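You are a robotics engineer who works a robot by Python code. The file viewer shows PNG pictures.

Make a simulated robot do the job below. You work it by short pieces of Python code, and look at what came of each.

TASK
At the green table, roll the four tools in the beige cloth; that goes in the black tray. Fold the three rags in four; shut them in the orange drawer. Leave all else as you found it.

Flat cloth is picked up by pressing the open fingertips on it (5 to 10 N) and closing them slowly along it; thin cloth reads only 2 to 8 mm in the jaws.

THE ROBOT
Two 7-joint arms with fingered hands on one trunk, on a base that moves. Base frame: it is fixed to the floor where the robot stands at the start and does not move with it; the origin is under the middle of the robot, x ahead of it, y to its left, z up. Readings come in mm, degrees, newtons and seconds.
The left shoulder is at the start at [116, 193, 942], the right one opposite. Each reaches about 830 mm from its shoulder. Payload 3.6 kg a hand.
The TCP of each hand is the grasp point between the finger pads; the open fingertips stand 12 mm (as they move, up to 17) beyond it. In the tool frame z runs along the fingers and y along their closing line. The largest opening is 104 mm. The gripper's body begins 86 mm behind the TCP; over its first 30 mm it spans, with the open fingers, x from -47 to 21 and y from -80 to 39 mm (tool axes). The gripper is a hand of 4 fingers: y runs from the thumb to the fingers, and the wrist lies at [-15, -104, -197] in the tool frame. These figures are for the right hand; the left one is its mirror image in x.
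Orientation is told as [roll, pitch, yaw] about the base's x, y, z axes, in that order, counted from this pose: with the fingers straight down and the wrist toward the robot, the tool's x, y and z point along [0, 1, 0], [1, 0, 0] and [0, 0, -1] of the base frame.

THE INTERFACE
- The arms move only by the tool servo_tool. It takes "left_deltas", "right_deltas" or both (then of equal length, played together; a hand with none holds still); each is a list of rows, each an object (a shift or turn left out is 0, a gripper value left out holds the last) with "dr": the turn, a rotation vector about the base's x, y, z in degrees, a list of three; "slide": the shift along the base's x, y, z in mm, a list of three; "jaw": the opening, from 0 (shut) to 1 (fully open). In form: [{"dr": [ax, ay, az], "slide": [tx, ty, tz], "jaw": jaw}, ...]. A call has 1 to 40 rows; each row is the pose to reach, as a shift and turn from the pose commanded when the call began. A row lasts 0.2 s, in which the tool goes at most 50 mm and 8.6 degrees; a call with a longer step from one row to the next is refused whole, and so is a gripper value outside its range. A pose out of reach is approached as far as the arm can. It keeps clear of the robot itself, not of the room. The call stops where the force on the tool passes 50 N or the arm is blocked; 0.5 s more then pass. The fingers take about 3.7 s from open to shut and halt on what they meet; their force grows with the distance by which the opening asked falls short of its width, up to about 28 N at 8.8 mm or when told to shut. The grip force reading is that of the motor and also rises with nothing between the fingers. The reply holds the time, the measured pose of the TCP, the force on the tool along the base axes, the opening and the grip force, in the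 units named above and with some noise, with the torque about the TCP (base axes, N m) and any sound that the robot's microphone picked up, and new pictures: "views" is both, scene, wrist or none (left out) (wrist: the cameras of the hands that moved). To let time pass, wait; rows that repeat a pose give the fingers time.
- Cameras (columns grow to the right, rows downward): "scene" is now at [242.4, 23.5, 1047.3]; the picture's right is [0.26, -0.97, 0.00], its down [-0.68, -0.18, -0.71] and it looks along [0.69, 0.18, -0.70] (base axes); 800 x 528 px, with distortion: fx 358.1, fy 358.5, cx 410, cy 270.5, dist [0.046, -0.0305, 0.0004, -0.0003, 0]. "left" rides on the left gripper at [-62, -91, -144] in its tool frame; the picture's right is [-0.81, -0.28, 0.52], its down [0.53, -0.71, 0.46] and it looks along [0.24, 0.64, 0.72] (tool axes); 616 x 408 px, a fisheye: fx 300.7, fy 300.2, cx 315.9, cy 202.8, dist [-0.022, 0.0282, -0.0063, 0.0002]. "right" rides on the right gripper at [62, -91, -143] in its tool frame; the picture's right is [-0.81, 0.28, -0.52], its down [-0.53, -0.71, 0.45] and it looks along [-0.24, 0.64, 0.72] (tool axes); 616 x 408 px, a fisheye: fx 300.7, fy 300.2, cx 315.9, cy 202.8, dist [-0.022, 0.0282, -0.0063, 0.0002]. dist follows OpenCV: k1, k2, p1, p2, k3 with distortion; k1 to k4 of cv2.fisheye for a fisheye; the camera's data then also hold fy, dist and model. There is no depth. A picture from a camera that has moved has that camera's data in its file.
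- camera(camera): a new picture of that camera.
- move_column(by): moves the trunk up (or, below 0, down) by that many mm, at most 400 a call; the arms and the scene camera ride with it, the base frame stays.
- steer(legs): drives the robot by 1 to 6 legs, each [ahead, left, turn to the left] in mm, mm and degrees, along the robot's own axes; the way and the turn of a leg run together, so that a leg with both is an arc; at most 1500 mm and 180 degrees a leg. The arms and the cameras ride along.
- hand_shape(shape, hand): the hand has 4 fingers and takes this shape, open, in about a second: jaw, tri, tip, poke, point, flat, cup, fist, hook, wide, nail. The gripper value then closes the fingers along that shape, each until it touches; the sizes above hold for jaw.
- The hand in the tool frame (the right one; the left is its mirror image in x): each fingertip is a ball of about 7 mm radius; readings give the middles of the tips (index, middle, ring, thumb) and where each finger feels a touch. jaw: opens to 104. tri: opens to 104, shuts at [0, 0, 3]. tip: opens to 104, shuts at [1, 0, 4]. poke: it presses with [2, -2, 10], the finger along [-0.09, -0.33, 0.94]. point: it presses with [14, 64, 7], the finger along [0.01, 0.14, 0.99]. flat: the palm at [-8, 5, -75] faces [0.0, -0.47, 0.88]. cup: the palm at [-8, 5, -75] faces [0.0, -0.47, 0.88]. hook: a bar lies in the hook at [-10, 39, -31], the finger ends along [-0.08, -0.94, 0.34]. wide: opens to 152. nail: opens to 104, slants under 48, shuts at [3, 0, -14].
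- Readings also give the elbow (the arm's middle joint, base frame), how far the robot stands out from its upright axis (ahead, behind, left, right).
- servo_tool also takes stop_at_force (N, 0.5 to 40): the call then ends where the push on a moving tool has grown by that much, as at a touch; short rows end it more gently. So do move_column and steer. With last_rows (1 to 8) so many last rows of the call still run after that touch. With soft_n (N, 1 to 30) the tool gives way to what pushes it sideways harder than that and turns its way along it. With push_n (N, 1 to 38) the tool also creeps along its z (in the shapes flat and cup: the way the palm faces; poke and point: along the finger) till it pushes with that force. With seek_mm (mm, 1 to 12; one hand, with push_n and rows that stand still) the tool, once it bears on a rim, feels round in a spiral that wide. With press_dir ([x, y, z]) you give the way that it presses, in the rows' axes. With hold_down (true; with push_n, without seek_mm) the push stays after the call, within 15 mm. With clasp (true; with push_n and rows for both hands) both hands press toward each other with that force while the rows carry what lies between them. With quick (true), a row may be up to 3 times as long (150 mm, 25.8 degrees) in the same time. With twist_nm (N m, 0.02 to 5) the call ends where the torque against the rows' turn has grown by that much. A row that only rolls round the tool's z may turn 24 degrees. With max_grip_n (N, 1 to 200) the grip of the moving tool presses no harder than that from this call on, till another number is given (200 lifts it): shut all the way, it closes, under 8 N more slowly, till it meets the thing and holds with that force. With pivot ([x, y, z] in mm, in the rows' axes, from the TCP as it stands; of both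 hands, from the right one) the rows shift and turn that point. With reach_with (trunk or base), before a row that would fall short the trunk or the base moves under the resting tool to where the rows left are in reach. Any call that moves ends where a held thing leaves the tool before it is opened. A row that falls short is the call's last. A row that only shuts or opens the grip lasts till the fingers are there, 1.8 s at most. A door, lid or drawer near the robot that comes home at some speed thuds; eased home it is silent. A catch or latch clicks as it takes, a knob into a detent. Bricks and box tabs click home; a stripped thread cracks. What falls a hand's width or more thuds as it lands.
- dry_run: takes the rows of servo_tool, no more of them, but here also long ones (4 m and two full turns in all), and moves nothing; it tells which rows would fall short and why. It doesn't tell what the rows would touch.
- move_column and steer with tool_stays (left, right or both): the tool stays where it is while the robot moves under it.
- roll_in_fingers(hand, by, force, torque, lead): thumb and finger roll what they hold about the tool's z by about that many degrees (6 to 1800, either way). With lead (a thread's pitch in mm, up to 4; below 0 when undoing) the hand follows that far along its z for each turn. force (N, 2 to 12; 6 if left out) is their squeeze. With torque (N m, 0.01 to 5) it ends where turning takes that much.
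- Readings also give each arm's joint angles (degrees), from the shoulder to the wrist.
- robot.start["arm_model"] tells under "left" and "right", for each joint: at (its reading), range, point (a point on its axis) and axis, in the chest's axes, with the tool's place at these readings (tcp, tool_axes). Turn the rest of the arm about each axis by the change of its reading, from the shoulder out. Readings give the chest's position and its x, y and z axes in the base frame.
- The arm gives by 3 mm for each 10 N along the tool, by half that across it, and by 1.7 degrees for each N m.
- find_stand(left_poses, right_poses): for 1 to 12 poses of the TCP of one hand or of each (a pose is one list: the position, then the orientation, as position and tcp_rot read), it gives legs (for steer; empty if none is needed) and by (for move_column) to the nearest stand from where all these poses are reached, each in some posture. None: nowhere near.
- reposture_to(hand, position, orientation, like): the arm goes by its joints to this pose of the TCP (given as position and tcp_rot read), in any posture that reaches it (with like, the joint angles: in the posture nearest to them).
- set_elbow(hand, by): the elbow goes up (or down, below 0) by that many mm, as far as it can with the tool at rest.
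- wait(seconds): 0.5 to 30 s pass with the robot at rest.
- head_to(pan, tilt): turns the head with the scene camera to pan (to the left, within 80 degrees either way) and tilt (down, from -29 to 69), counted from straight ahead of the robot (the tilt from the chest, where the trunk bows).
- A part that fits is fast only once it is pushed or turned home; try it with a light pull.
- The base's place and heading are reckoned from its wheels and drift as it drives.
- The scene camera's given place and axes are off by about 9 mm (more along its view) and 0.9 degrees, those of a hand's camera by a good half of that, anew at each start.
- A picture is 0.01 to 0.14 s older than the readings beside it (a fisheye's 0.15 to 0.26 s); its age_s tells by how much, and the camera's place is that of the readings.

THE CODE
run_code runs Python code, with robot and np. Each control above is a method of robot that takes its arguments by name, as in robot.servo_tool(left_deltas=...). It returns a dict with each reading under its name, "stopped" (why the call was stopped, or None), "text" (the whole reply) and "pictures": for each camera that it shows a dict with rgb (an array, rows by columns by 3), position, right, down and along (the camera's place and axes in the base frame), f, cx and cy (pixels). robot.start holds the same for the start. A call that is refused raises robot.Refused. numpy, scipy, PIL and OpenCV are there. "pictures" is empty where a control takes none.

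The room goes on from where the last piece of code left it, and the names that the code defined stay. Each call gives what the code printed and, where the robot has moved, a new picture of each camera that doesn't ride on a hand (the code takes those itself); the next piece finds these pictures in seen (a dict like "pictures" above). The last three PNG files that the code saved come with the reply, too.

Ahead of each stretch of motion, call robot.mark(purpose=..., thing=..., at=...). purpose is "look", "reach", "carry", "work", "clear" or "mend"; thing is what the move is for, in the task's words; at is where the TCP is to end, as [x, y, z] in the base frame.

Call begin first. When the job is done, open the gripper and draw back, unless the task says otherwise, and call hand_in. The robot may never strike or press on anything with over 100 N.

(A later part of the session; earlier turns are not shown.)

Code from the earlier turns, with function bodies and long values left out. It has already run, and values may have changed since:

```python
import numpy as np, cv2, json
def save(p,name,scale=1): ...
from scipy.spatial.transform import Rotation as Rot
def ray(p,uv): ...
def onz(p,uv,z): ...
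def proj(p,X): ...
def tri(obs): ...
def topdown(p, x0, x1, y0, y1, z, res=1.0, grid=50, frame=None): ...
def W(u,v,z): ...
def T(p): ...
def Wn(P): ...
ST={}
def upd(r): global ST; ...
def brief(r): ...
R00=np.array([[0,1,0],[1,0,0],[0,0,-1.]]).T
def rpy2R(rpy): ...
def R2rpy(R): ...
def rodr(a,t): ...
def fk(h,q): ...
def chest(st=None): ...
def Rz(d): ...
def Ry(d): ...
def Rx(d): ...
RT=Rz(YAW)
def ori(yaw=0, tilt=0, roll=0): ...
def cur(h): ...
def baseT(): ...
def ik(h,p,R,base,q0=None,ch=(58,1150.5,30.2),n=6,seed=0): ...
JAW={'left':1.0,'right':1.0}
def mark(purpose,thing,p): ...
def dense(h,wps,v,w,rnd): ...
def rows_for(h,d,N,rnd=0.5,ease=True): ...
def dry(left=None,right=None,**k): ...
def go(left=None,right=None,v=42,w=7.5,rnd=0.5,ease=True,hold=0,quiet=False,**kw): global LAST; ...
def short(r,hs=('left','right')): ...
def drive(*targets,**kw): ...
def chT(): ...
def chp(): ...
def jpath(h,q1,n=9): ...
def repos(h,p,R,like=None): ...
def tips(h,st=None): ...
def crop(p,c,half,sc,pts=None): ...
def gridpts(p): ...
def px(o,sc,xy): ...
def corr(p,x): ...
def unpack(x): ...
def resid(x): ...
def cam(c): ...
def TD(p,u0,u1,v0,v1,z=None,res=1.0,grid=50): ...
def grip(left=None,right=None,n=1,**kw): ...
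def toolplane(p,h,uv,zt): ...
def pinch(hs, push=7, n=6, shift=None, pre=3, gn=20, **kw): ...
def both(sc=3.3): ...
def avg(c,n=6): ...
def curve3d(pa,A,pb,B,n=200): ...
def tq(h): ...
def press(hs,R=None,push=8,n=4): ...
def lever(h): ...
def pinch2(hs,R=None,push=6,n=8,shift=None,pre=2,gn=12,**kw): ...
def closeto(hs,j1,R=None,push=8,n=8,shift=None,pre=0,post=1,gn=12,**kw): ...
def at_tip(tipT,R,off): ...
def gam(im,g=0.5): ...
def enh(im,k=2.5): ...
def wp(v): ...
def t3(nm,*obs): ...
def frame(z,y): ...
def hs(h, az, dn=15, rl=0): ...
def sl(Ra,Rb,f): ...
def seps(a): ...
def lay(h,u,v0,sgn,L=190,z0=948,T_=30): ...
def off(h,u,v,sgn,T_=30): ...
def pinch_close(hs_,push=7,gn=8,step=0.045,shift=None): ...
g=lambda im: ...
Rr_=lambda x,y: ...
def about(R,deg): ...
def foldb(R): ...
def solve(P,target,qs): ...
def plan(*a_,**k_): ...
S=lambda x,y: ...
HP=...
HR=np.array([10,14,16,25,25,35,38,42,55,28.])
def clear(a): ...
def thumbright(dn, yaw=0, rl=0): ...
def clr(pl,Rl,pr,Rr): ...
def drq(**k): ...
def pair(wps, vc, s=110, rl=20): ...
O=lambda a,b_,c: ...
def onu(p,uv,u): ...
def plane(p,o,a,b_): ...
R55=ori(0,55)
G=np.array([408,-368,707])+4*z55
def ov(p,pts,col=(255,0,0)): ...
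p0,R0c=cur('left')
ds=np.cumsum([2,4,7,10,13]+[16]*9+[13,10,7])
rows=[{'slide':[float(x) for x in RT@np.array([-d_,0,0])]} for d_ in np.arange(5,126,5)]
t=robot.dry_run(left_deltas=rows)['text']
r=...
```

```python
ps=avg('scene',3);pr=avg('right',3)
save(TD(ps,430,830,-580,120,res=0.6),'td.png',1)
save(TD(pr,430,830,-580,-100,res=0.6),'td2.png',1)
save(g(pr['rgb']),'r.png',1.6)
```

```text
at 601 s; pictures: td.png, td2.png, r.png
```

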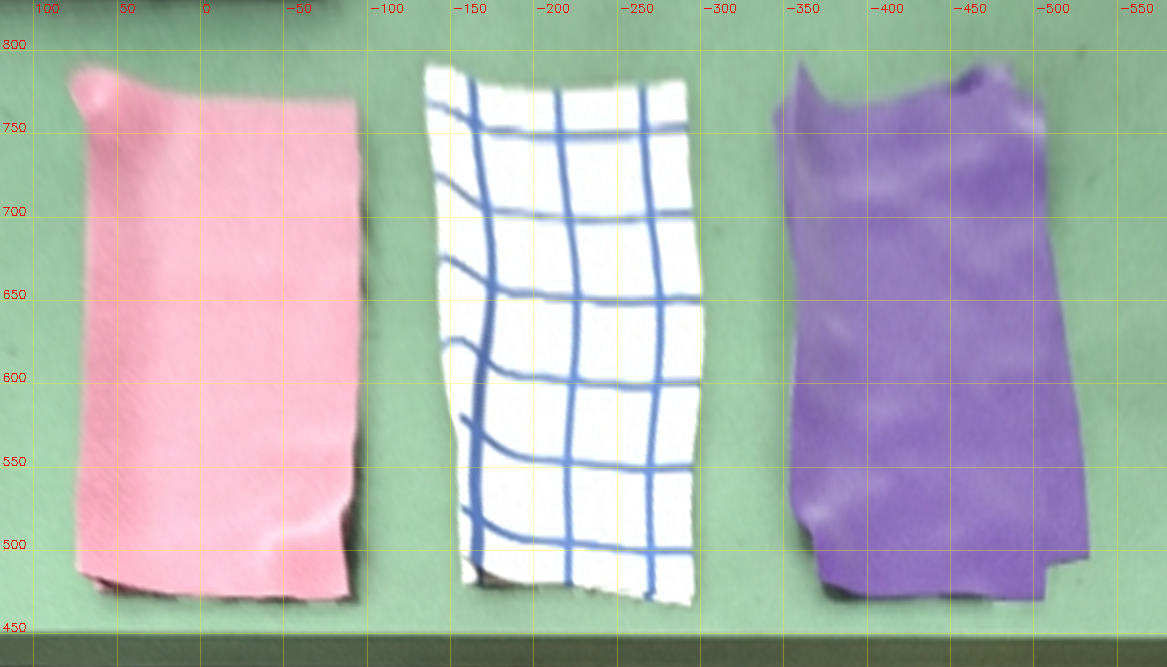

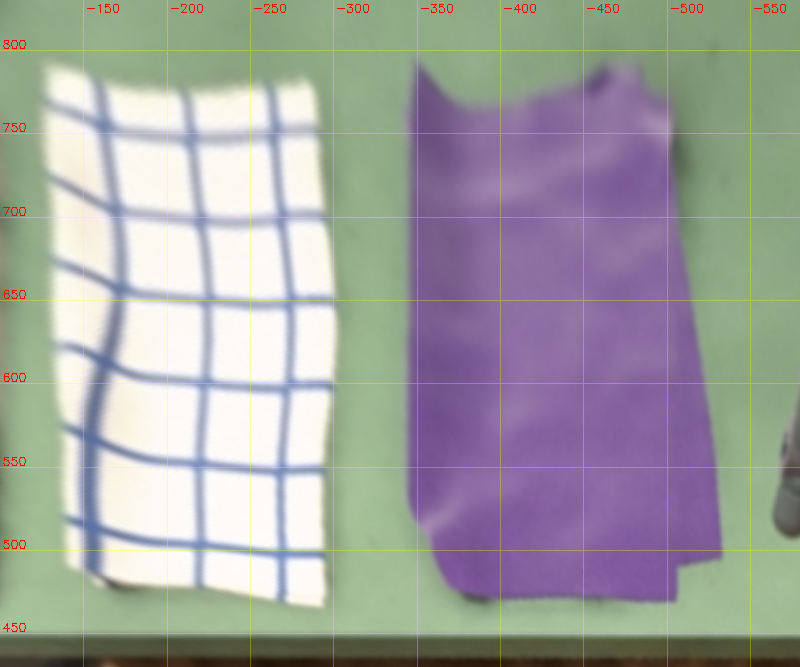

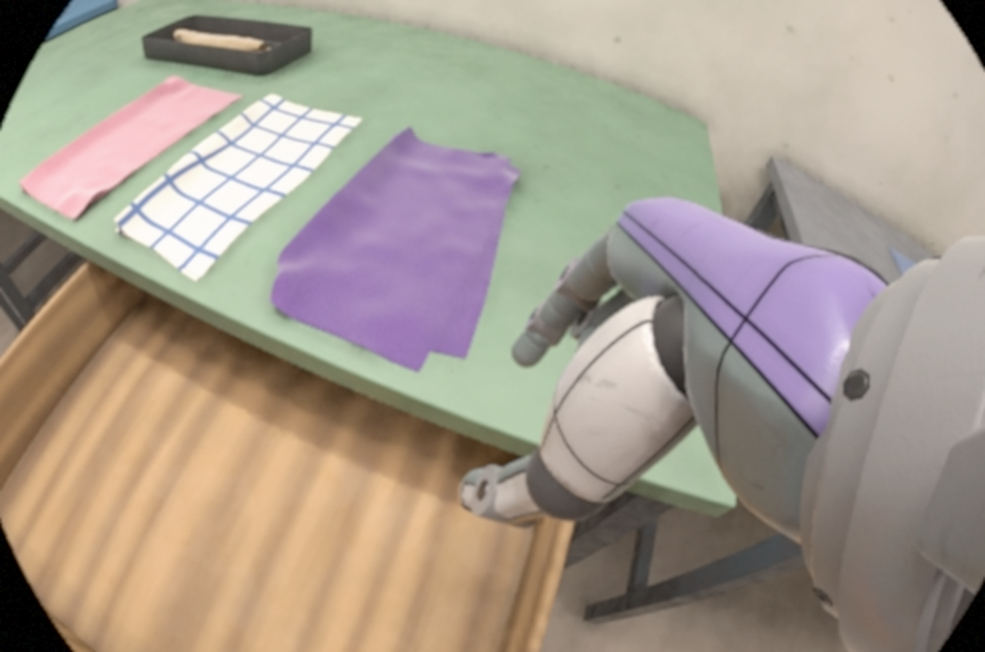

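```python
def plane2(p,a,b_):
    d=ray(p,np.array([a,b_],float));n=np.cross(d[0],d[1]);n/=np.linalg.norm(n);return RT.T@n,T(p['position'])
def lineU(P,us=(300,450)):
    for u_ in us:
        A=np.array([[n[1],n[2]] for n,c in P]);y=np.array([n@c-n[0]*u_ for n,c in P]);print(u_,np.linalg.lstsq(A,y,rcond=None)[0].round(1))
lineU([plane2(ps,(158,527),(245,313)),plane2(pr,(2/1.6,485/1.6),(138/1.6,305/1.6))])
for z_ in (660,670,680):
    print(z_,[T(onz(ps,np.array([x],float),z_)[0]).round(0) for x in ((158,527),(245,313),(566,527),(519,315))])
for z_ in (750,760,770):
    print(z_,[T(onz(ps,np.array([x],float),z_)[0]).round(0) for x in ((93,527),(205,312),(608,527),(543,315))])
save(TD(ps,150,600,-700,-60,z=668,res=0.8),'td.png',1);save(TD(pr,150,600,-700,-60,z=668,res=0.8),'td2.png',1)
```

```text
300 [-130.   674.7]
450 [-120.6  662.6]
660 [array([ 188., -124.,  660.]), array([ 534., -118.,  660.]), array([ 192., -644.,  660.]), array([ 536., -658.,  660.])]
670 [array([ 187., -129.,  670.]), array([ 526., -123.,  670.]), array([ 190., -640.,  670.]), array([ 528., -654.,  670.])]
680 [array([ 185., -135.,  680.]), array([ 518., -129.,  680.]), array([ 188., -636.,  680.]), array([ 520., -650.,  680.])]
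750 [array([ 170., -104.,  750.]), array([ 464., -104.,  750.]), array([ 175., -656.,  750.]), array([ 464., -662.,  750.])]
760 [array([ 168., -112.,  760.]), array([ 456., -111.,  760.]), array([ 174., -651.,  760.]), array([ 456., -658.,  760.])]
770 [array([ 167., -119.,  770.]), array([ 448., -118.,  770.]), array([ 172., -647.,  770.]), array([ 448., -653.,  770.])]
at 601 s; pictures: td.png, td2.png
```

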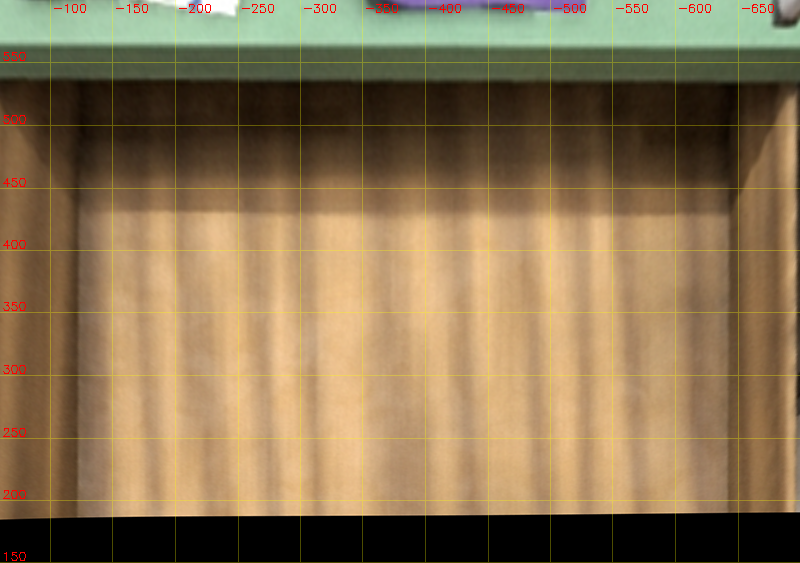

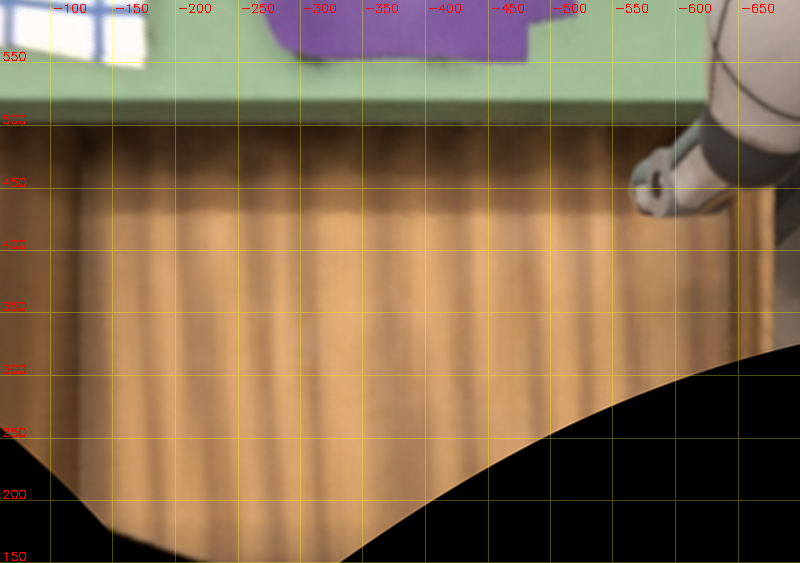

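```python
p0,R0c=cur('left');zc=R0c[:,2]
RL=lambda t=0,rl=20: Ry(-t)@Rx(-rl)@R00
RR=lambda t=0,rl=20: Ry(-t)@Rx(rl)@R00
W1=[(p0-22*zc,R0c,0.36,10),(p0-22*zc+[0,15,70],ori(0,50),0.42,25),((170,-320,870),ori(0,35,-5),0.55,38),((330,-320,900),Ry(-18)@Rx(-14)@R00,0.7)]
print(drq(left=W1))
def laypath(us,zf=668,L=165,zs=None,T_=30):
    zs=zf+135 if zs is None else zs
    return [(us-14,zs,3,None,22),(us-0.42*L,zs-36,0.4*T_,None,25),(us-0.73*L,zf+57,0.75*T_,None,25),(us-0.94*L,zf+38,T_,None,20),(us-L,zf+30,T_,None,12)]
L1,R1=pair([(620,813,0,None),(620,985,0,None)],-432,105)
L2,R2=pair([(410,985,0,None)]+laypath(405),-520,105)
print(drq(left=[((330,-320,900),Ry(-18)@Rx(-14)@R00,0.7)]+L1+L2,right=[((381,-570,940),RR(),None)]+R1+R2))
```

```text
(15, "left hand would fall short: row 3, 4, 5, 6, 7, 8, 9, 10, 11, 12, 13, 14, 15 (row 3: the arm would meet the robot's body; short by 6.0 mm and 0.0 degrees; the last pose is in reach with the trunk moved by 50.0 mm; with reach_with the robot looks for a place from which the rows are in reach)\nleft ")
Traceback (most recent call last):
  File "code212", line 11, in <module>
    print(drq(left=[((330,-320,900),Ry(-18)@Rx(-14)@R00,0.7)]+L1+L2,right=[((381,-570,940),RR(),None)]+R1+R2))
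          ~~~^^^^^^^^^^^^^^^^^^^^^^^^^^^^^^^^^^^^^^^^^^^^^^^^^^^^^^^^^^^^^^^^^^^^^^^^^^^^^^^^^^^^^^^^^^^^^^^^
  File "code200", line 4, in drq
    a=plan(k.get('left'),k.get('right')); r=robot.dry_run(**a); t=r['text']
                                            ~~~~~~~~~~~~~^^^^^
Refused: the rows must be a list of 1 to 40 entries
at 601 s; pictures: scene
```

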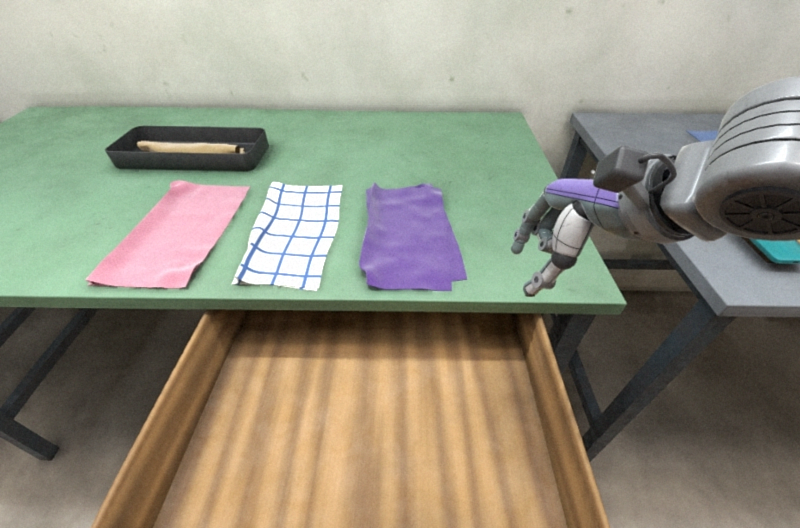

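```python
for back,left_,tl in ((5,5,55),(8,20,55),(5,10,50),(3,20,48)):
    W1=[(p0+[-back*0.6,0,2],R0c,0.55,1.0),(p0+[-back,left_*0.4,40],ori(0,(tl+55)/2),0.56,14),(p0+[5,left_+25,110],ori(0,tl-5),0.6,28),((200,-310,880),ori(0,32,-6),0.7,38),((330,-320,900),Ry(-18)@Rx(-14)@R00,0.8)]
    print(back,left_,tl,drq(left=W1))
```

```text
5 5 55 (18, "left hand would fall short: row 6, 7, 8, 9, 10, 11, 12, 13, 14, 15, 16, 17, 18 (row 6: the arm would meet the robot's body; short by 4.0 mm and 0.0 degrees; the last pose is in reach with the trunk moved by 50.0 mm; with reach_with the robot looks for a place from which the rows are in reach)\nleft ")
8 20 55 (19, "left hand would fall short: row 7, 8, 9, 10, 11, 12, 13, 14, 15, 16, 17, 18, 19 (row 7: the arm would meet the robot's body; short by 12.0 mm and 0.0 degrees; the last pose is in reach with the trunk moved by 50.0 mm; with reach_with the robot looks for a place from which the rows are in reach)\nleft ")
5 10 50 (18, "left hand would fall short: row 6, 7, 8, 9, 10, 11, 12, 13, 14, 15, 16, 17, 18 (row 6: the arm would meet the robot's body; short by 5.0 mm and 0.0 degrees; the last pose is in reach with the trunk moved by 50.0 mm; with reach_with the robot looks for a place from which the rows are in reach)\nleft ")
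3 20 48 (18, "left hand would fall short: row 6, 7, 8, 9, 10, 11, 12, 13, 14, 15, 16, 17, 18 (row 6: the arm would meet the robot's body; short by 5.0 mm and 1.0 degrees; the last pose is in reach with the trunk moved by 50.0 mm; with reach_with the robot looks for a place from which the rows are in reach)\nleft ")
at 601 s; pictures: scene
```

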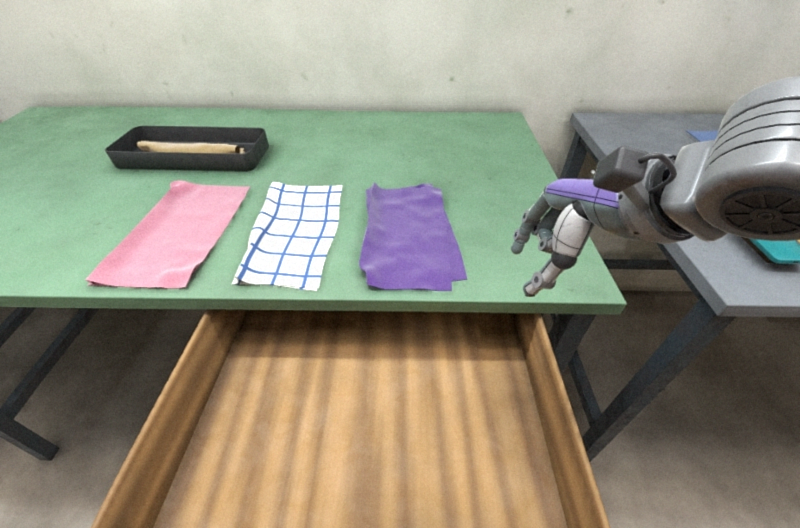

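```python
tail=[((200,-300,880),ori(-12,32,-6),0.7,38),((330,-320,900),Ry(-18)@Rx(-14)@R00,0.8)]
for yw in (-12,-20):
    W1=[(p0+[-3,0,1],ori(yw*0.6,55),0.5,1.0),(p0+[-12,6,18],ori(yw,55),0.52,8),(p0+[-12,18,55],ori(yw*1.3,55),0.56,14),(p0+[5,45,115],ori(yw*1.5,48),0.6,28)]+tail
    print(yw,drq(left=W1))
for sh in (50,80):
    q0=p0+[0,sh,0]
    W1=[(q0,R0c,None,25),(q0-20*zc,R0c,0.4,10),(q0-20*zc+[0,15,70],ori(0,52),0.42,25)]+tail
    print(sh,drq(left=W1))
```

```text
-12 (20, "left hand would fall short: row 7, 8, 9, 10, 11, 12, 13, 14, 15, 16, 17, 18, 19, 20 (row 7: the arm would meet the robot's body; short by 4.0 mm and 1.0 degrees; the last pose is in reach with the trunk moved by 50.0 mm; with reach_with the robot looks for a place from which the rows are in reach)\nleft ")
-20 (20, 'left hand would fall short: row 13, 14, 15, 16, 17, 18, 19, 20 (row 13: joint 4 at its end (1 is at the shoulder); short by 9.0 mm and 1.0 degrees; the last pose is in reach with the trunk moved by 50.0 mm; with reach_with the robot looks for a place from which the rows are in reach)\nleft ')
50 (17, "left hand would fall short: row 6, 7, 8, 9, 10, 11, 12, 13, 14, 15, 16, 17 (row 6: the arm would meet the robot's body; short by 9.0 mm and 0.0 degrees; the last pose is in reach with the trunk moved by 50.0 mm; with reach_with the robot looks for a place from which the rows are in reach)\nleft ")
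80 (19, 'left hand would fall short: row 12, 13, 14, 15, 16, 17, 18, 19 (row 12: joint 4 at its end (1 is at the shoulder); short by 6.0 mm and 1.0 degrees; the last pose is in reach with the trunk moved by 50.0 mm; with reach_with the robot looks for a place from which the rows are in reach)\nleft ')
at 601 s; pictures: scene
```

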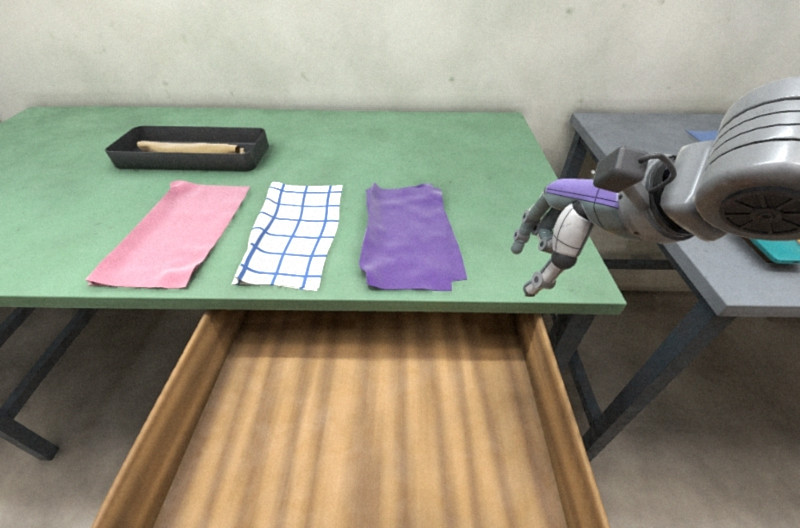

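```python
def sweep_clear(wps,h='left',boxes=()):
    a=plan(**{h:wps});p,R=cur(h);out=[]
    for row in a[h+'_deltas']:
        q=p+RT.T@np.array(row['slide']);Rq=Rot.from_rotvec(np.radians(RT.T@np.array(row['dr']))).as_matrix()@R
        X=q+(HP*([-1,1,1] if h=='left' else 1))@Rq.T
        out.append(min((np.linalg.norm(np.maximum(np.maximum(np.array(lo)-X,X-np.array(hi)),0),axis=1)-HR).min() for lo,hi in boxes))
    return np.round(out)
DB=[((115,-663,655),(146,-103,771)),((146,-123,660),(450,-110,761)),((146,-656,660),(450,-643,761)),((448,-750,773),(1190,750,801))]
for tD,zD in ((60,105),(68,100)):
    W1=[(p0+[-4,0,2],ori(-9,55),0.36,1.0),(p0+[-16,6,18],ori(-20,56),0.44,8),(p0+[-14,20,58],ori(-27,(55+tD)/2),0.5,16),(p0+[8,50,zD],ori(-32,tD),0.58,25),((170,-285,835),ori(-25,tD-5),0.68,38),((320,-290,870),ori(-10,38,-8),0.8),((440,-330,890),RL(15),0.9)]
    print(drq(left=W1));print(sweep_clear(W1,boxes=DB))
```

```text
(23, 'left hand would fall short: row 17, 18, 19, 20, 21, 22, 23 (row 17: joint 4 at its end (1 is at the shoulder); short by 41.0 mm and 6.0 degrees; another posture of the arm reaches the last pose; with reach_with the robot looks for a place from which the rows are in reach)\nleft ')
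[ 26.  27.  28.  28.  30.  34.  39.  42.  42.  40.  35.  32.  33.  32.  31.  45.  70. 101. 131. 110.  90.  80.  79.]
(23, 'left hand would fall short: row 17, 18, 19, 20, 21, 22, 23 (row 17: joint 4 at its end (1 is at the shoulder); short by 6.0 mm and 1.0 degrees; another posture of the arm reaches the last pose; with reach_with the robot looks for a place from which the rows are in reach)\nleft ')
[ 26.  27.  28.  28.  30.  34.  39.  42.  42.  40.  35.  30.  29.  23.  24.  40.  67.  99. 131. 110.  90.  80.  79.]
at 601 s; pictures: scene
```

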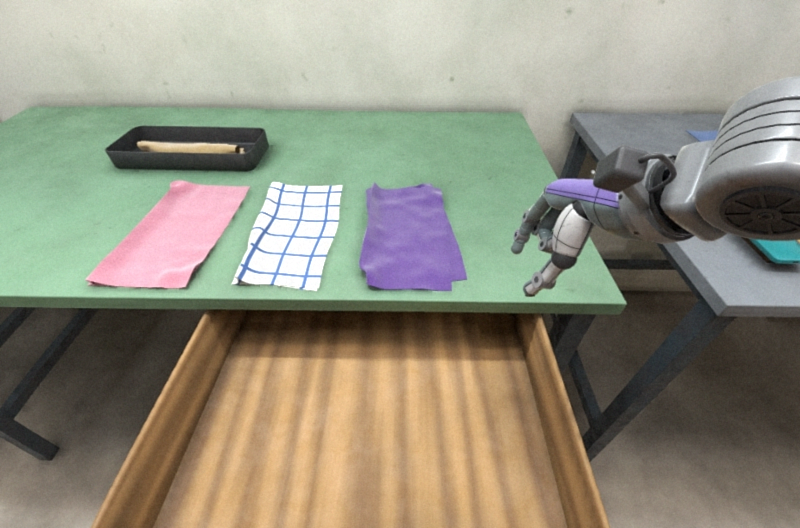

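```python
for vE,tE in ((-320,68),(-350,65)):
    W1=[(p0+[-4,0,2],ori(-9,55),0.36,1.0),(p0+[-16,6,18],ori(-20,56),0.44,8),(p0+[-14,20,58],ori(-27,62),0.5,16),(p0+[8,45,103],ori(-32,68),0.58,25),((170,vE,835),ori(-27,tE),0.68,38),((320,vE-10,850),ori(-16,52,-6),0.8),((450,-345,880),Rz(-5)@RL(28,14),0.9)]
    print(drq(left=W1));print(sweep_clear(W1,boxes=DB))
```

```text
(23, 'every row is in reach\nleft ')
[26. 27. 28. 28. 30. 34. 38. 42. 42. 41. 36. 31. 31. 24. 20. 30. 45. 47. 63. 95. 75. 67. 69.]
(23, 'every row is in reach\nleft ')
[26. 27. 28. 28. 30. 34. 38. 42. 42. 41. 36. 31. 31. 24. 22. 32. 47. 50. 62. 94. 75. 67. 69.]
at 601 s; pictures: scene
```

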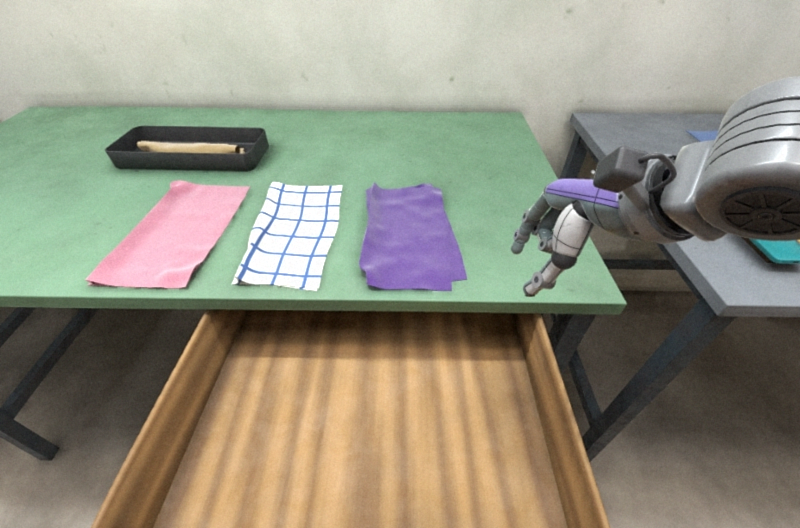

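```python
W1=[(p0+[-0.6,0,0],R0c,0.18,0.3),(p0+[-4,0,2],ori(-9,55),0.36,1.3),(p0+[-16,6,18],ori(-20,56),0.42,8),(p0+[-14,20,58],ori(-27,62),0.42,16),(p0+[8,45,106],ori(-32,68),0.42,25),((170,-350,840),ori(-27,66),0.45,38),((320,-360,854),ori(-16,52,-6),0.55),((450,-345,882),Rz(-5)@RL(28,14),0.65)]
n_,t=drq(left=W1);print(n_,t)
if 'short' not in t:
    mark('clear','orange drawer',(450,-345,882))
    r=go(left=W1)
    if not r['stopped']:
        r=upd(robot.hand_shape(shape='tip',hand='left'));JAW['left']=1.0
```

```text
24 every row is in reach
left 
t606.6 left p[ 448.8 -345.5  884. ] rpy[-14.3 -28.2  -4.7] F[-0.2  0.8  0.1] w64.8 g0.1 q[ 97  54 -83 123   8 -54  90]
   | left joints allow a turn about the tool's z of: [330.0, -110.0]
at 608 s; pictures: scene
```

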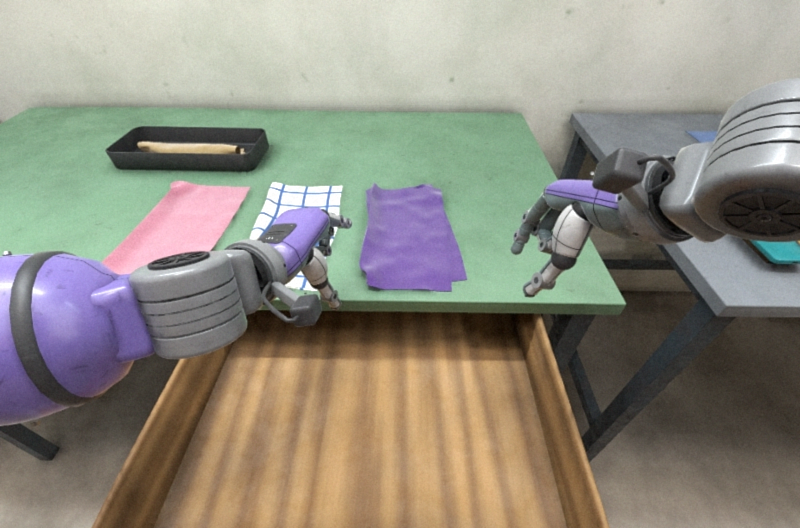

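```python
L1,R1=pair([(620,813,0,None),(620,985,0,None)],-432,105)
L2,R2=pair([(410,985,0,None)]+[w[:4] for w in laypath(405)],-520,105)
print(drq(left=L1+L2,right=R1+R2))
print(clear(plan(L1+L2,R1+R2)))
print(sweep_clear(R1+R2,'right',DB));print(sweep_clear(L1+L2,'left',DB))
```

```text
(27, 'every row is in reach\nleft ')
[172. 146. 122. 101.  84.  62.  49.  54.  53.  48.  32.  27.  27.  27.  26.  26.  31.  38.  37.  36.  35.  36.  35.  34.  33.  33.  33.]
[129. 103.  84.  66.  48.  29.  14.  25.  63. 103. 143. 170. 174. 174. 174. 174. 172. 152. 116.  82.  56.  30.  43.  33.  13.  -6. -22.]
[ 64.  49.  33.  18.  13.  43.  84. 126. 162. 174. 174. 174. 174. 173. 160. 124.  88.  59.  31.  42.  69.  35.  -6. -22.]
at 610 s; pictures: scene
```

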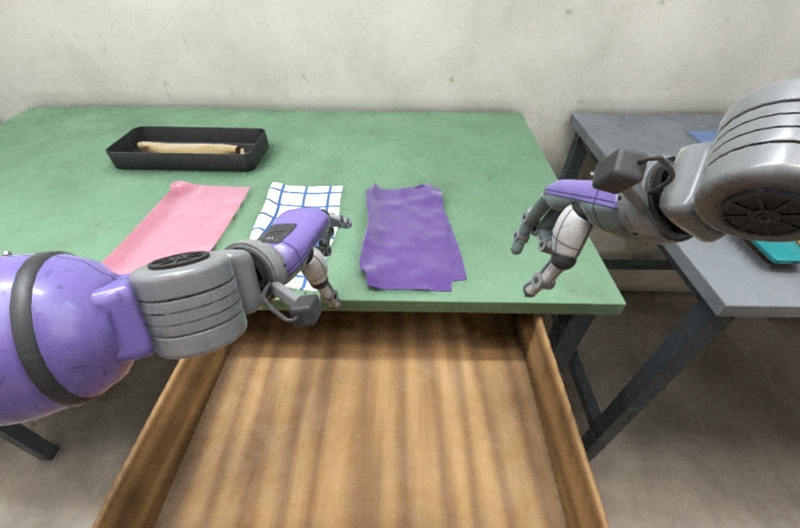

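```python
def press2(hs_,R=None,push=8,n=4,jaw=None):
    a={}
    for h in hs_:
        p,R0_=cur(h); dr=np.degrees(RT@Rot.from_matrix((R[h] if R else R0_)@R0_.T).as_rotvec())
        a[h+'_deltas']=[{'dr':[float(x) for x in dr*min(1,(i+1)/2)]} for i in range(n)]
    r=upd(robot.servo_tool(**a,push_n=push,press_dir=[0,0,-1])); short(r,hs_)
    for h in hs_: print(h,'lever',lever(h),ST[h+'_fingertips'][0],ST[h+'_fingertips'][3])
mark('reach','purple rag',(622,-432,813))
Lw=[((560,-368,872),RL(10,18),0.66,20),((619,-380,845),RL(0),0.52,16),((619,-380,818),RL(0),0.5,9)]
Rw=[((540,-510,895),RR(0),0.5,32),((625,-485,845),RR(0),0.5,20),((625,-485,818),RR(0),0.5,9)]
print(clear(plan(Lw,Rw)))
r=go(left=Lw,right=Rw,max_grip_n=200)
if not r['stopped']:
    mark('work','purple rag',(622,-432,812))
    press2(['left','right'],R={'left':RL(0),'right':RR(0)},push=8,n=5)
pl=cam('left');pr=cam('right');save(np.hstack([g(pl['rgb']),g(pr['rgb'])]),'lr.png',1.3)
```

```text
[175. 155. 135. 116.  98.  80.  67.  58.  50.  42.  36.  33.  33.  33.  33.]
t614.3 left p[ 619.4 -379.8  818.4] rpy[-19.8   0.2  -0. ] F[-0.4  1.  -0.5] w51.1 g0.2 q[108  17 -82  47  73 -42  39]
t614.3 right p[ 625.  -485.   817.9] rpy[19.8 -0.1  0. ] F[-0.  -0.1  0.5] w50.0 g0.0 q[105  13 -72  42  66 -45  35]
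   | left joints allow a turn about the tool's z of: [20.0, -40.0]
   | right joints allow a turn about the tool's z of: [40.0, -20.0]
t615.8 left p[ 619.1 -379.6  813.5] rpy[-20.1   0.2   0. ] F[-0.4  2.7  7.7] w51.8 g0.2 q[108  17 -82  46  73 -42  38]
t615.8 right p[ 625.3 -485.3  813.2] rpy[20.4 -0.2  0.1] F[ 0.9 -1.   7.6] w51.8 g0.0 q[104  12 -72  41  66 -44  34]
   | right_touch: [-, -, -, [-4.9, -36.2, 11.1]]
   | left joints allow a turn about the tool's z of: [20.0, -40.0]
   | right joints allow a turn about the tool's z of: [40.0, -20.0]
left lever (array([-16.5, -14. ]), array([-0.1, -0.4, -8.2])) [0.1, 33.1, 3.9] [0.2, -33.8, 2.7]
right lever (array([ -7.7, -34.6]), array([ 1.7,  0.9, -7.5])) [0.2, 33.0, 3.0] [-0.2, -33.9, 2.4]
at 616 s; pictures: scene, lr.png
```

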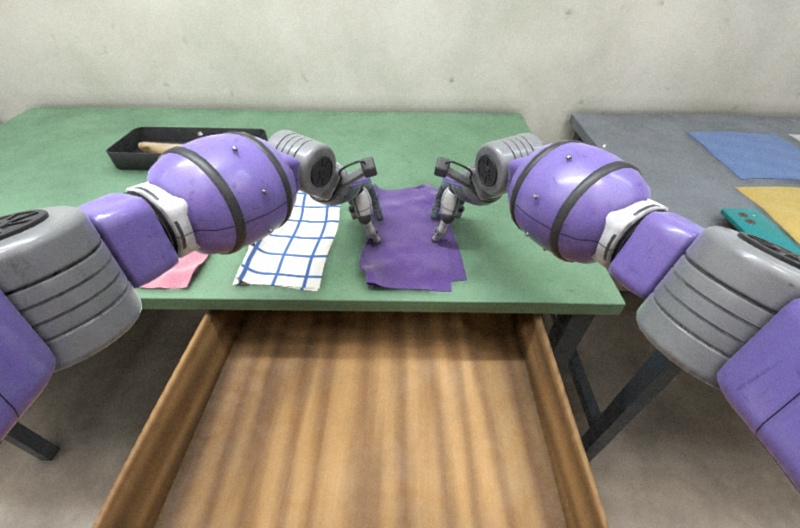

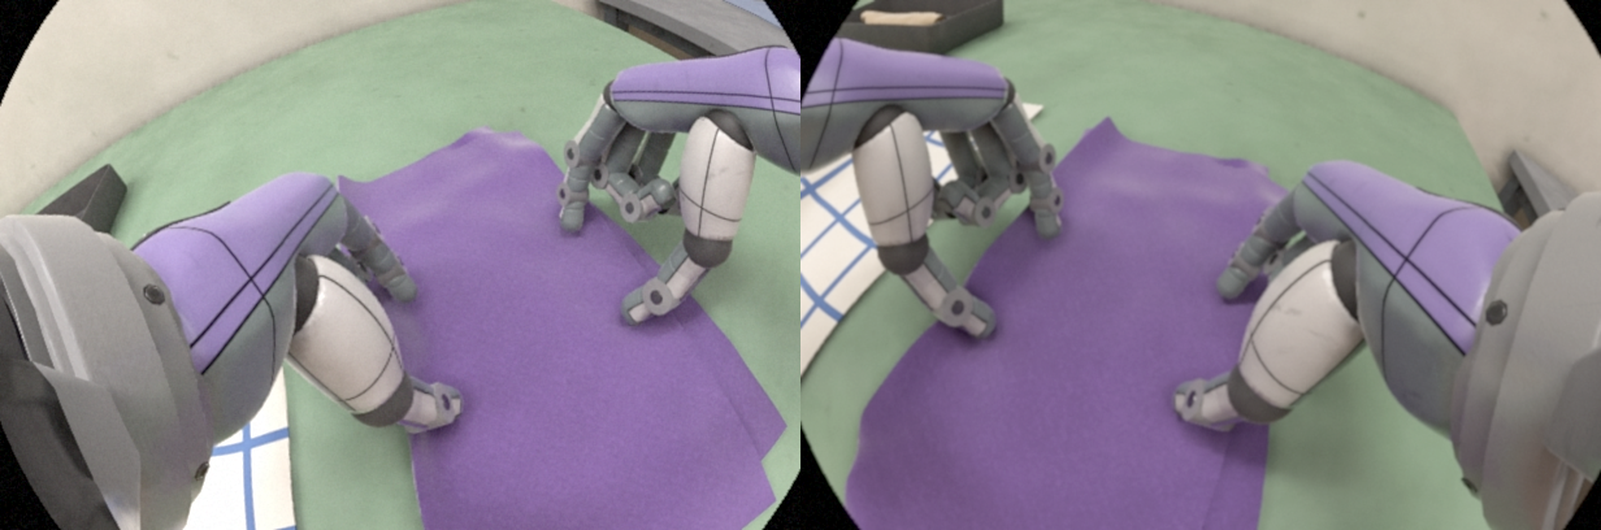

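```python
def level(inc,push=8,n=3):
    a={}
    for h,t in inc.items():
        dr=RT@np.array([0,-t,0]); a[h+'_deltas']=[{'dr':[float(x) for x in dr]} for i in range(n)]
    r=upd(robot.servo_tool(**a,push_n=push,press_dir=[0,0,-1])); short(r,list(inc))
    for h in inc: print(h,'lever',lever(h),ST[h+'_fingertips'][0],ST[h+'_fingertips'][3])
level({'left':-0.3,'right':-0.65})
```

```text
t616.9 left p[ 619.1 -380.2  813.5] rpy[-20.1  -0.1  -0. ] F[0.1 1.2 7.7] w51.8 g0.1 q[108  17 -82  46  72 -42  39]
t616.9 right p[ 626.  -484.8  813.6] rpy[20.2 -0.1  0.1] F[ 0.1 -1.3  9.4] w51.5 g0.0 q[105  12 -72  40  67 -44  33]
   | left joints allow a turn about the tool's z of: [20.0, -40.0]
   | right joints allow a turn about the tool's z of: [30.0, -20.0]
left lever (array([-13. , -18.3]), array([-1.5,  0.2, -7.7])) [1.9, 32.7, 4.5] [0.2, -33.8, 2.7]
right lever (array([-5.9, 20.2]), array([ 2. ,  0.2, -9.3])) [0.5, 32.0, 4.2] [-0.2, -33.9, 2.4]
at 617 s; pictures: scene
```

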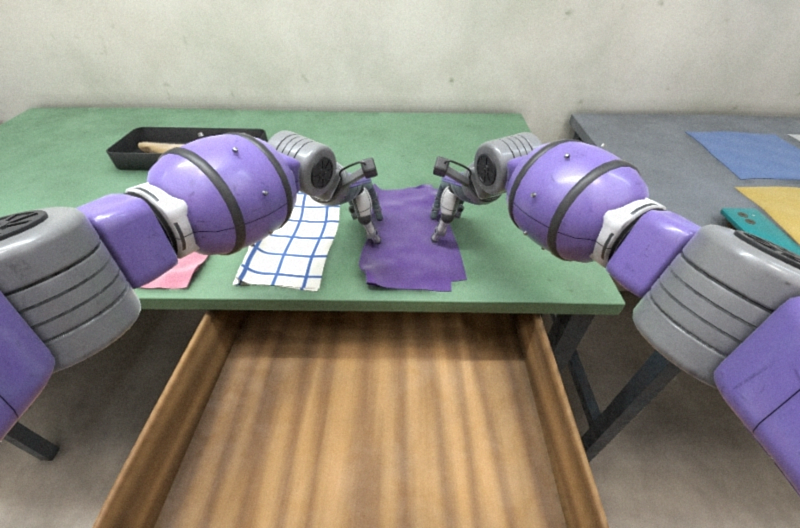

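```python
def close2(hs_,j1=0.0,inc=None,push=8,gn=8,step=0.045,post=3,shift=None):
    for k in range(4):
        n=max(3,int(np.ceil(max(abs(JAW[h]-j1) for h in hs_)/step)));a={}
        for h in hs_:
            t=(inc or {}).get(h,0) if k==0 else 0; dr=[float(x) for x in RT@np.array([0,-t,0])]
            s_=np.array((shift or {}).get(h,(0,0,0)),float)*(k==0)
            a[h+'_deltas']=[{'dr':dr,'slide':[float(x) for x in RT@s_*min(1,(i+1)/n)],'jaw':float(JAW[h]+(j1-JAW[h])*min(1,(i+1)/n))} for i in range(n+post)]
        r=upd(robot.servo_tool(**a,push_n=push,press_dir=[0,0,-1],max_grip_n=gn))
        for h in hs_: JAW[h]=j1 if not r['stopped'] else r[h+'_width']/104
        short(r,hs_)
        for h in hs_: print(h,'lever',lever(h),ST[h+'_fingertips'][0],ST[h+'_fingertips'][3])
        if not r['stopped']: return True
        if 'left the tool' not in r['stopped']: return False
    return False
ok=close2(['left','right'],inc={'left':-0.4});print(ok)
ps=cam('scene');pl=cam('left');pr=cam('right');save(np.hstack([g(pl['rgb']),g(pr['rgb'])]),'lr.png',1.3)
save(TD(ps,430,830,-580,-280,res=0.6),'td.png',1)
```

```text
t621.5 left p[ 619.6 -379.8  811.8] rpy[-20.4   0.2   0. ] F[-1.4  1.7  8. ] w13.0 g7.8 q[107  16 -82  45  73 -42  37]
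t621.5 right p[ 625.2 -484.1  811.8] rpy[20.4  0.4  0.2] F[-0.1  0.3  8.2] w14.0 g8.0 q[105  11 -71  39  67 -45  32]
   | right_touch: [-, -, -, [-3.9, -9.8, 9.8]]
   | left joints allow a turn about the tool's z of: [20.0, -40.0]
   | right joints allow a turn about the tool's z of: [30.0, -20.0]
left lever (array([-21.6,   3.9]), array([-1.2, -1.4, -8.1])) [-1.8, 10.2, 3.5] [-3.2, -8.0, 1.8]
right lever (array([-4.8, -1.6]), array([ 3.1, -0.2, -7.6])) [2.4, 9.4, 1.5] [1.2, -9.2, 0.8]
True
at 622 s; pictures: scene, lr.png, td.png
```

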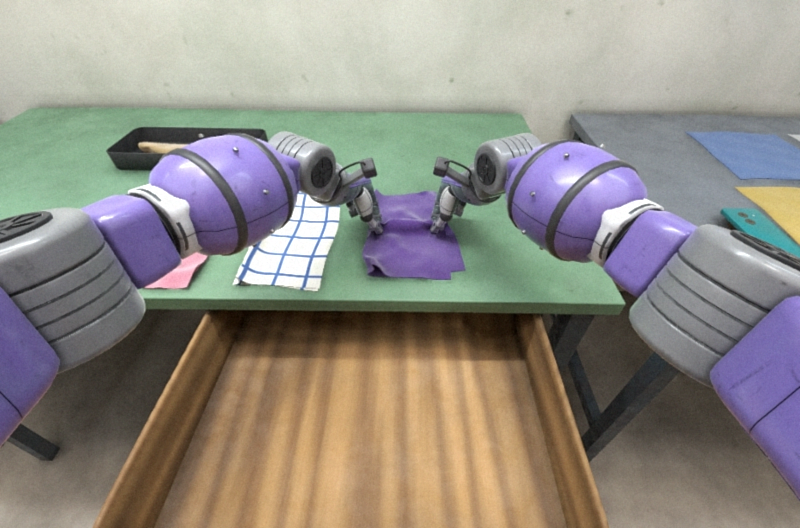

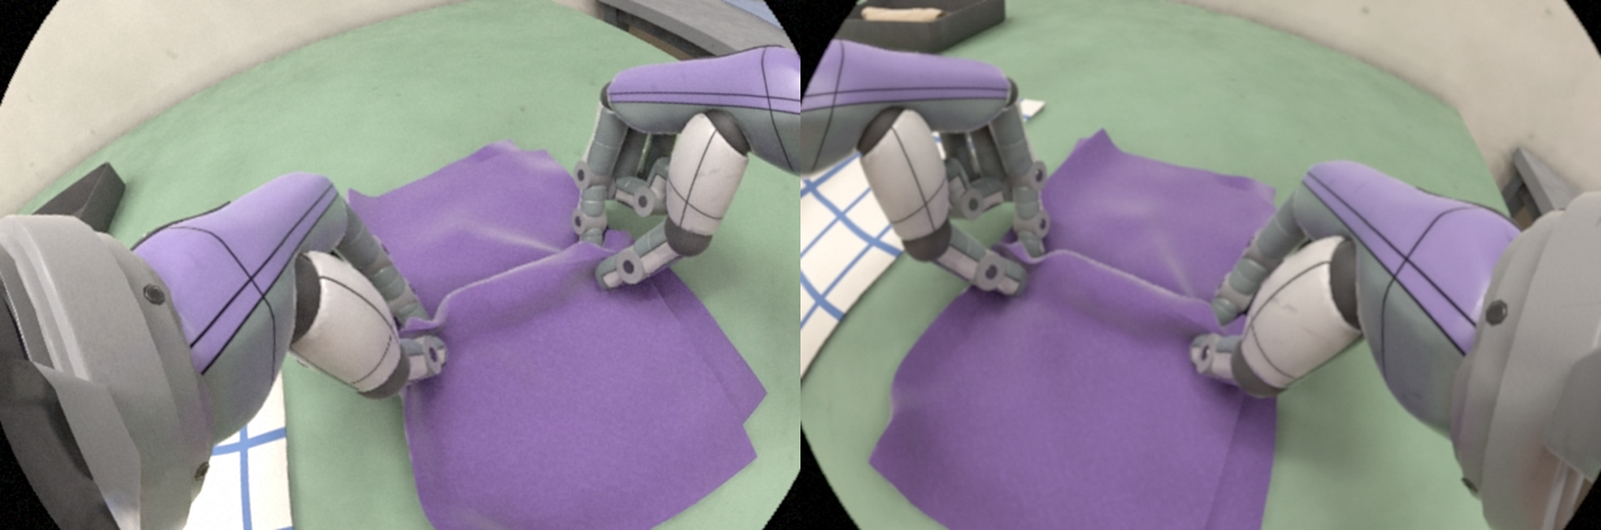

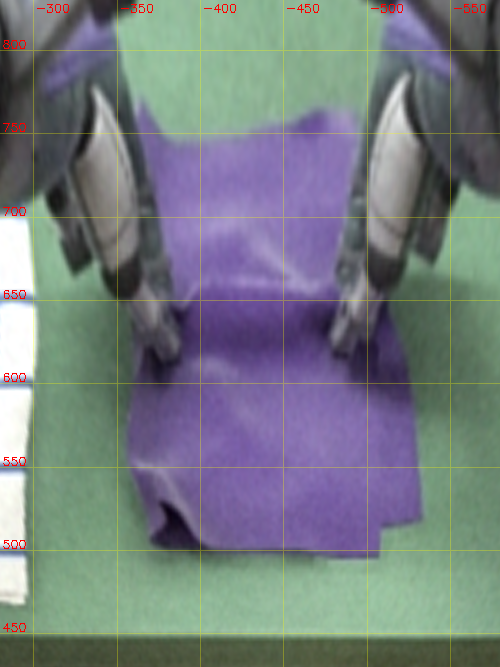

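```python
mark('work','purple rag',(622,-432,965))
pl_,Rl=cur('left');pr_,Rr=cur('right')
r=go(left=[(pl_+[0,0,14],RL(0),None,5),((621,-380,865),None,None,12)],right=[(pr_+[0,0,14],RR(0),None,5),((623,-485,865),None,None,12)])
pl=cam('left');pr=cam('right');save(np.hstack([g(pl['rgb']),g(pr['rgb'])]),'lr.png',1.3)
```

```text
t623.7 left p[ 620.6 -380.3  859.1] rpy[-19.8   0.4   0. ] F[-0.4  0.8 -0.9] w11.9 g7.8 q[111  18 -80  50  72 -48  40]
t623.7 right p[ 623.1 -485.6  860.2] rpy[20.1  0.3 -0.3] F[0.4 0.4 0. ] w8.6 g3.7 q[108  15 -70  48  65 -51  38]
   | left joints allow a turn about the tool's z of: [30.0, -40.0]
   | right joints allow a turn about the tool's z of: [40.0, -30.0]
at 624 s; pictures: scene, lr.png
```

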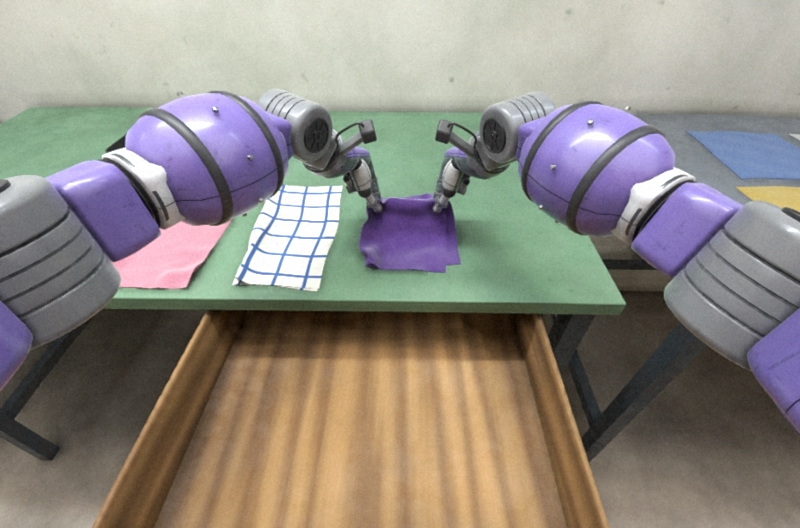

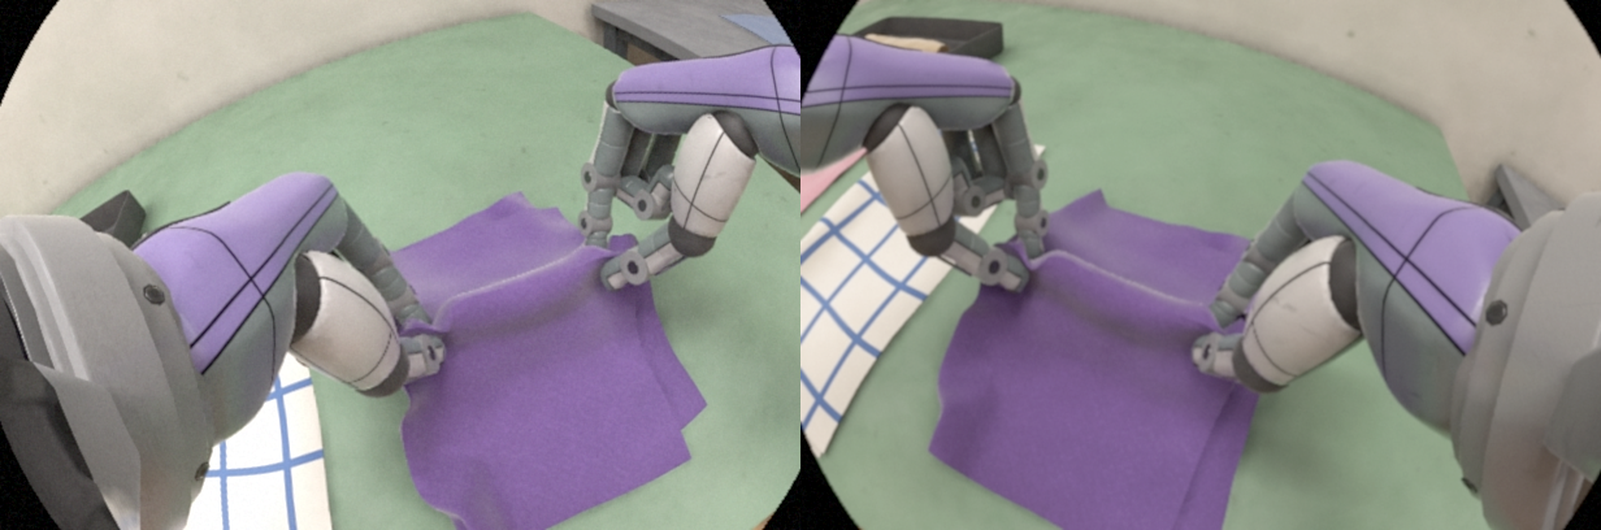

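```python
def poseclear(h,p,R,boxes=DB):
    X=np.array(p)+(HP*([-1,1,1] if h=='left' else 1))@R.T
    return [round((np.linalg.norm(np.maximum(np.maximum(np.array(lo)-X,X-np.array(hi)),0),axis=1)-HR).min()) for lo,hi in boxes]
for u_ in (255,270):
  for z_ in (700,715):
    print(u_,z_,[(t,poseclear('right',(u_,-572,z_),RR(t))[0:3:2]) for t in (10,20,30)])
L1,R1=pair([(622,960,0,None,22)],-432,105)
L2,R2=pair([(540,972,0,None,28)],-470,105)
L3,R3=pair([(412,950,0,None,26)],-520,105)
mark('carry','purple rag',(412,-520,950))
r=go(left=L1+L2+L3,right=R1+R2+R3)
```

```text
255 700 [(10, [24, 5]), (20, [4, 3]), (30, [-18, -10])]
255 715 [(10, [28, 13]), (20, [19, 11]), (30, [-3, 4])]
270 700 [(10, [29, 5]), (20, [4, 3]), (30, [-18, -10])]
270 715 [(10, [43, 13]), (20, [19, 11]), (30, [-3, 4])]
t627.7 left p[ 412.8 -467.7  950.4] rpy[-19.8   0.1  -0.3] F[-0.4  0.8 -0.8] w11.9 g7.8 q[120  32 -83 113  56 -74  91]
t627.7 right p[ 412.3 -573.   949.4] rpy[19.5  0.2  0.1] F[0.1 0.3 0.4] w3.6 g3.9 q[107  58 -68 119  64 -69  68]
   | left joints allow a turn about the tool's z of: [210.0, -140.0]
   | right joints allow a turn about the tool's z of: [130.0, -200.0]
at 628 s; pictures: scene
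```

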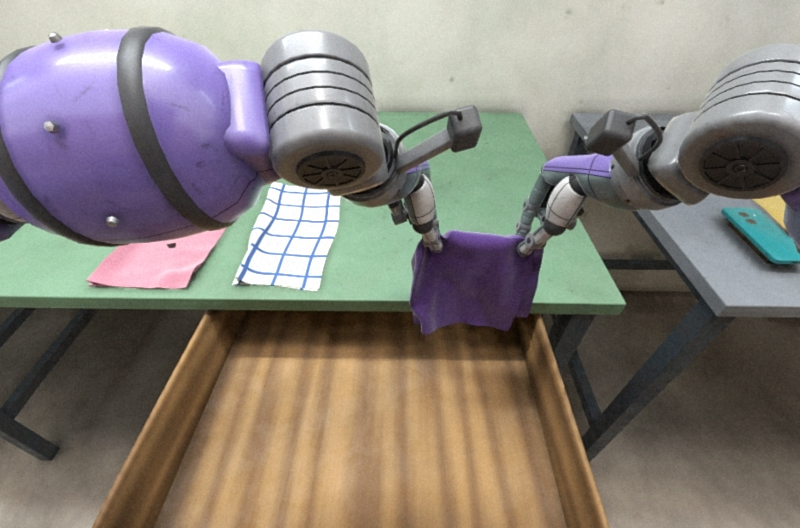

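```python
pl=cam('left');pr=cam('right');save(np.hstack([g(pl['rgb']),g(pr['rgb'])]),'lr.png',1.3)
def pair2(wps,vc,s=105,rl=20,rr=20):
    L=[((w[0],vc+s/2,w[1]),RL(w[2],rl),w[3])+tuple(w[4:]) for w in wps]
    R=[((w[0],vc-s/2,w[1]),RR(w[2],rr),w[3])+tuple(w[4:]) for w in wps]
    return L,R
LAY=[(410,845,2,None,24),(396,803,6,None,22),(352,764,12,None,24),(305,730,18,None,24),(272,714,22,None,18),(258,710,22,None,10)]
Lw,Rw=pair2(LAY,-515,105,25,15)
print(drq(left=Lw,right=Rw));print(clear(plan(Lw,Rw)));print(sweep_clear(Rw,'right',DB));print(sweep_clear(Lw,'left',DB))
```

```text
(16, 'every row is in reach\nleft ')
[32. 32. 33. 33. 33. 33. 33. 33. 33. 33. 33. 33. 33. 33. 33. 33.]
[131. 109.  87.  66.  49.  41.  27.  28.  38.  46.  34.  26.  23.  20.  16.  15.]
[132. 110.  88.  67.  49.  39.  25.  27.  34.  47.  59.  36.  22.  10.   5.   4.]
at 628 s; pictures: scene, lr.png
```

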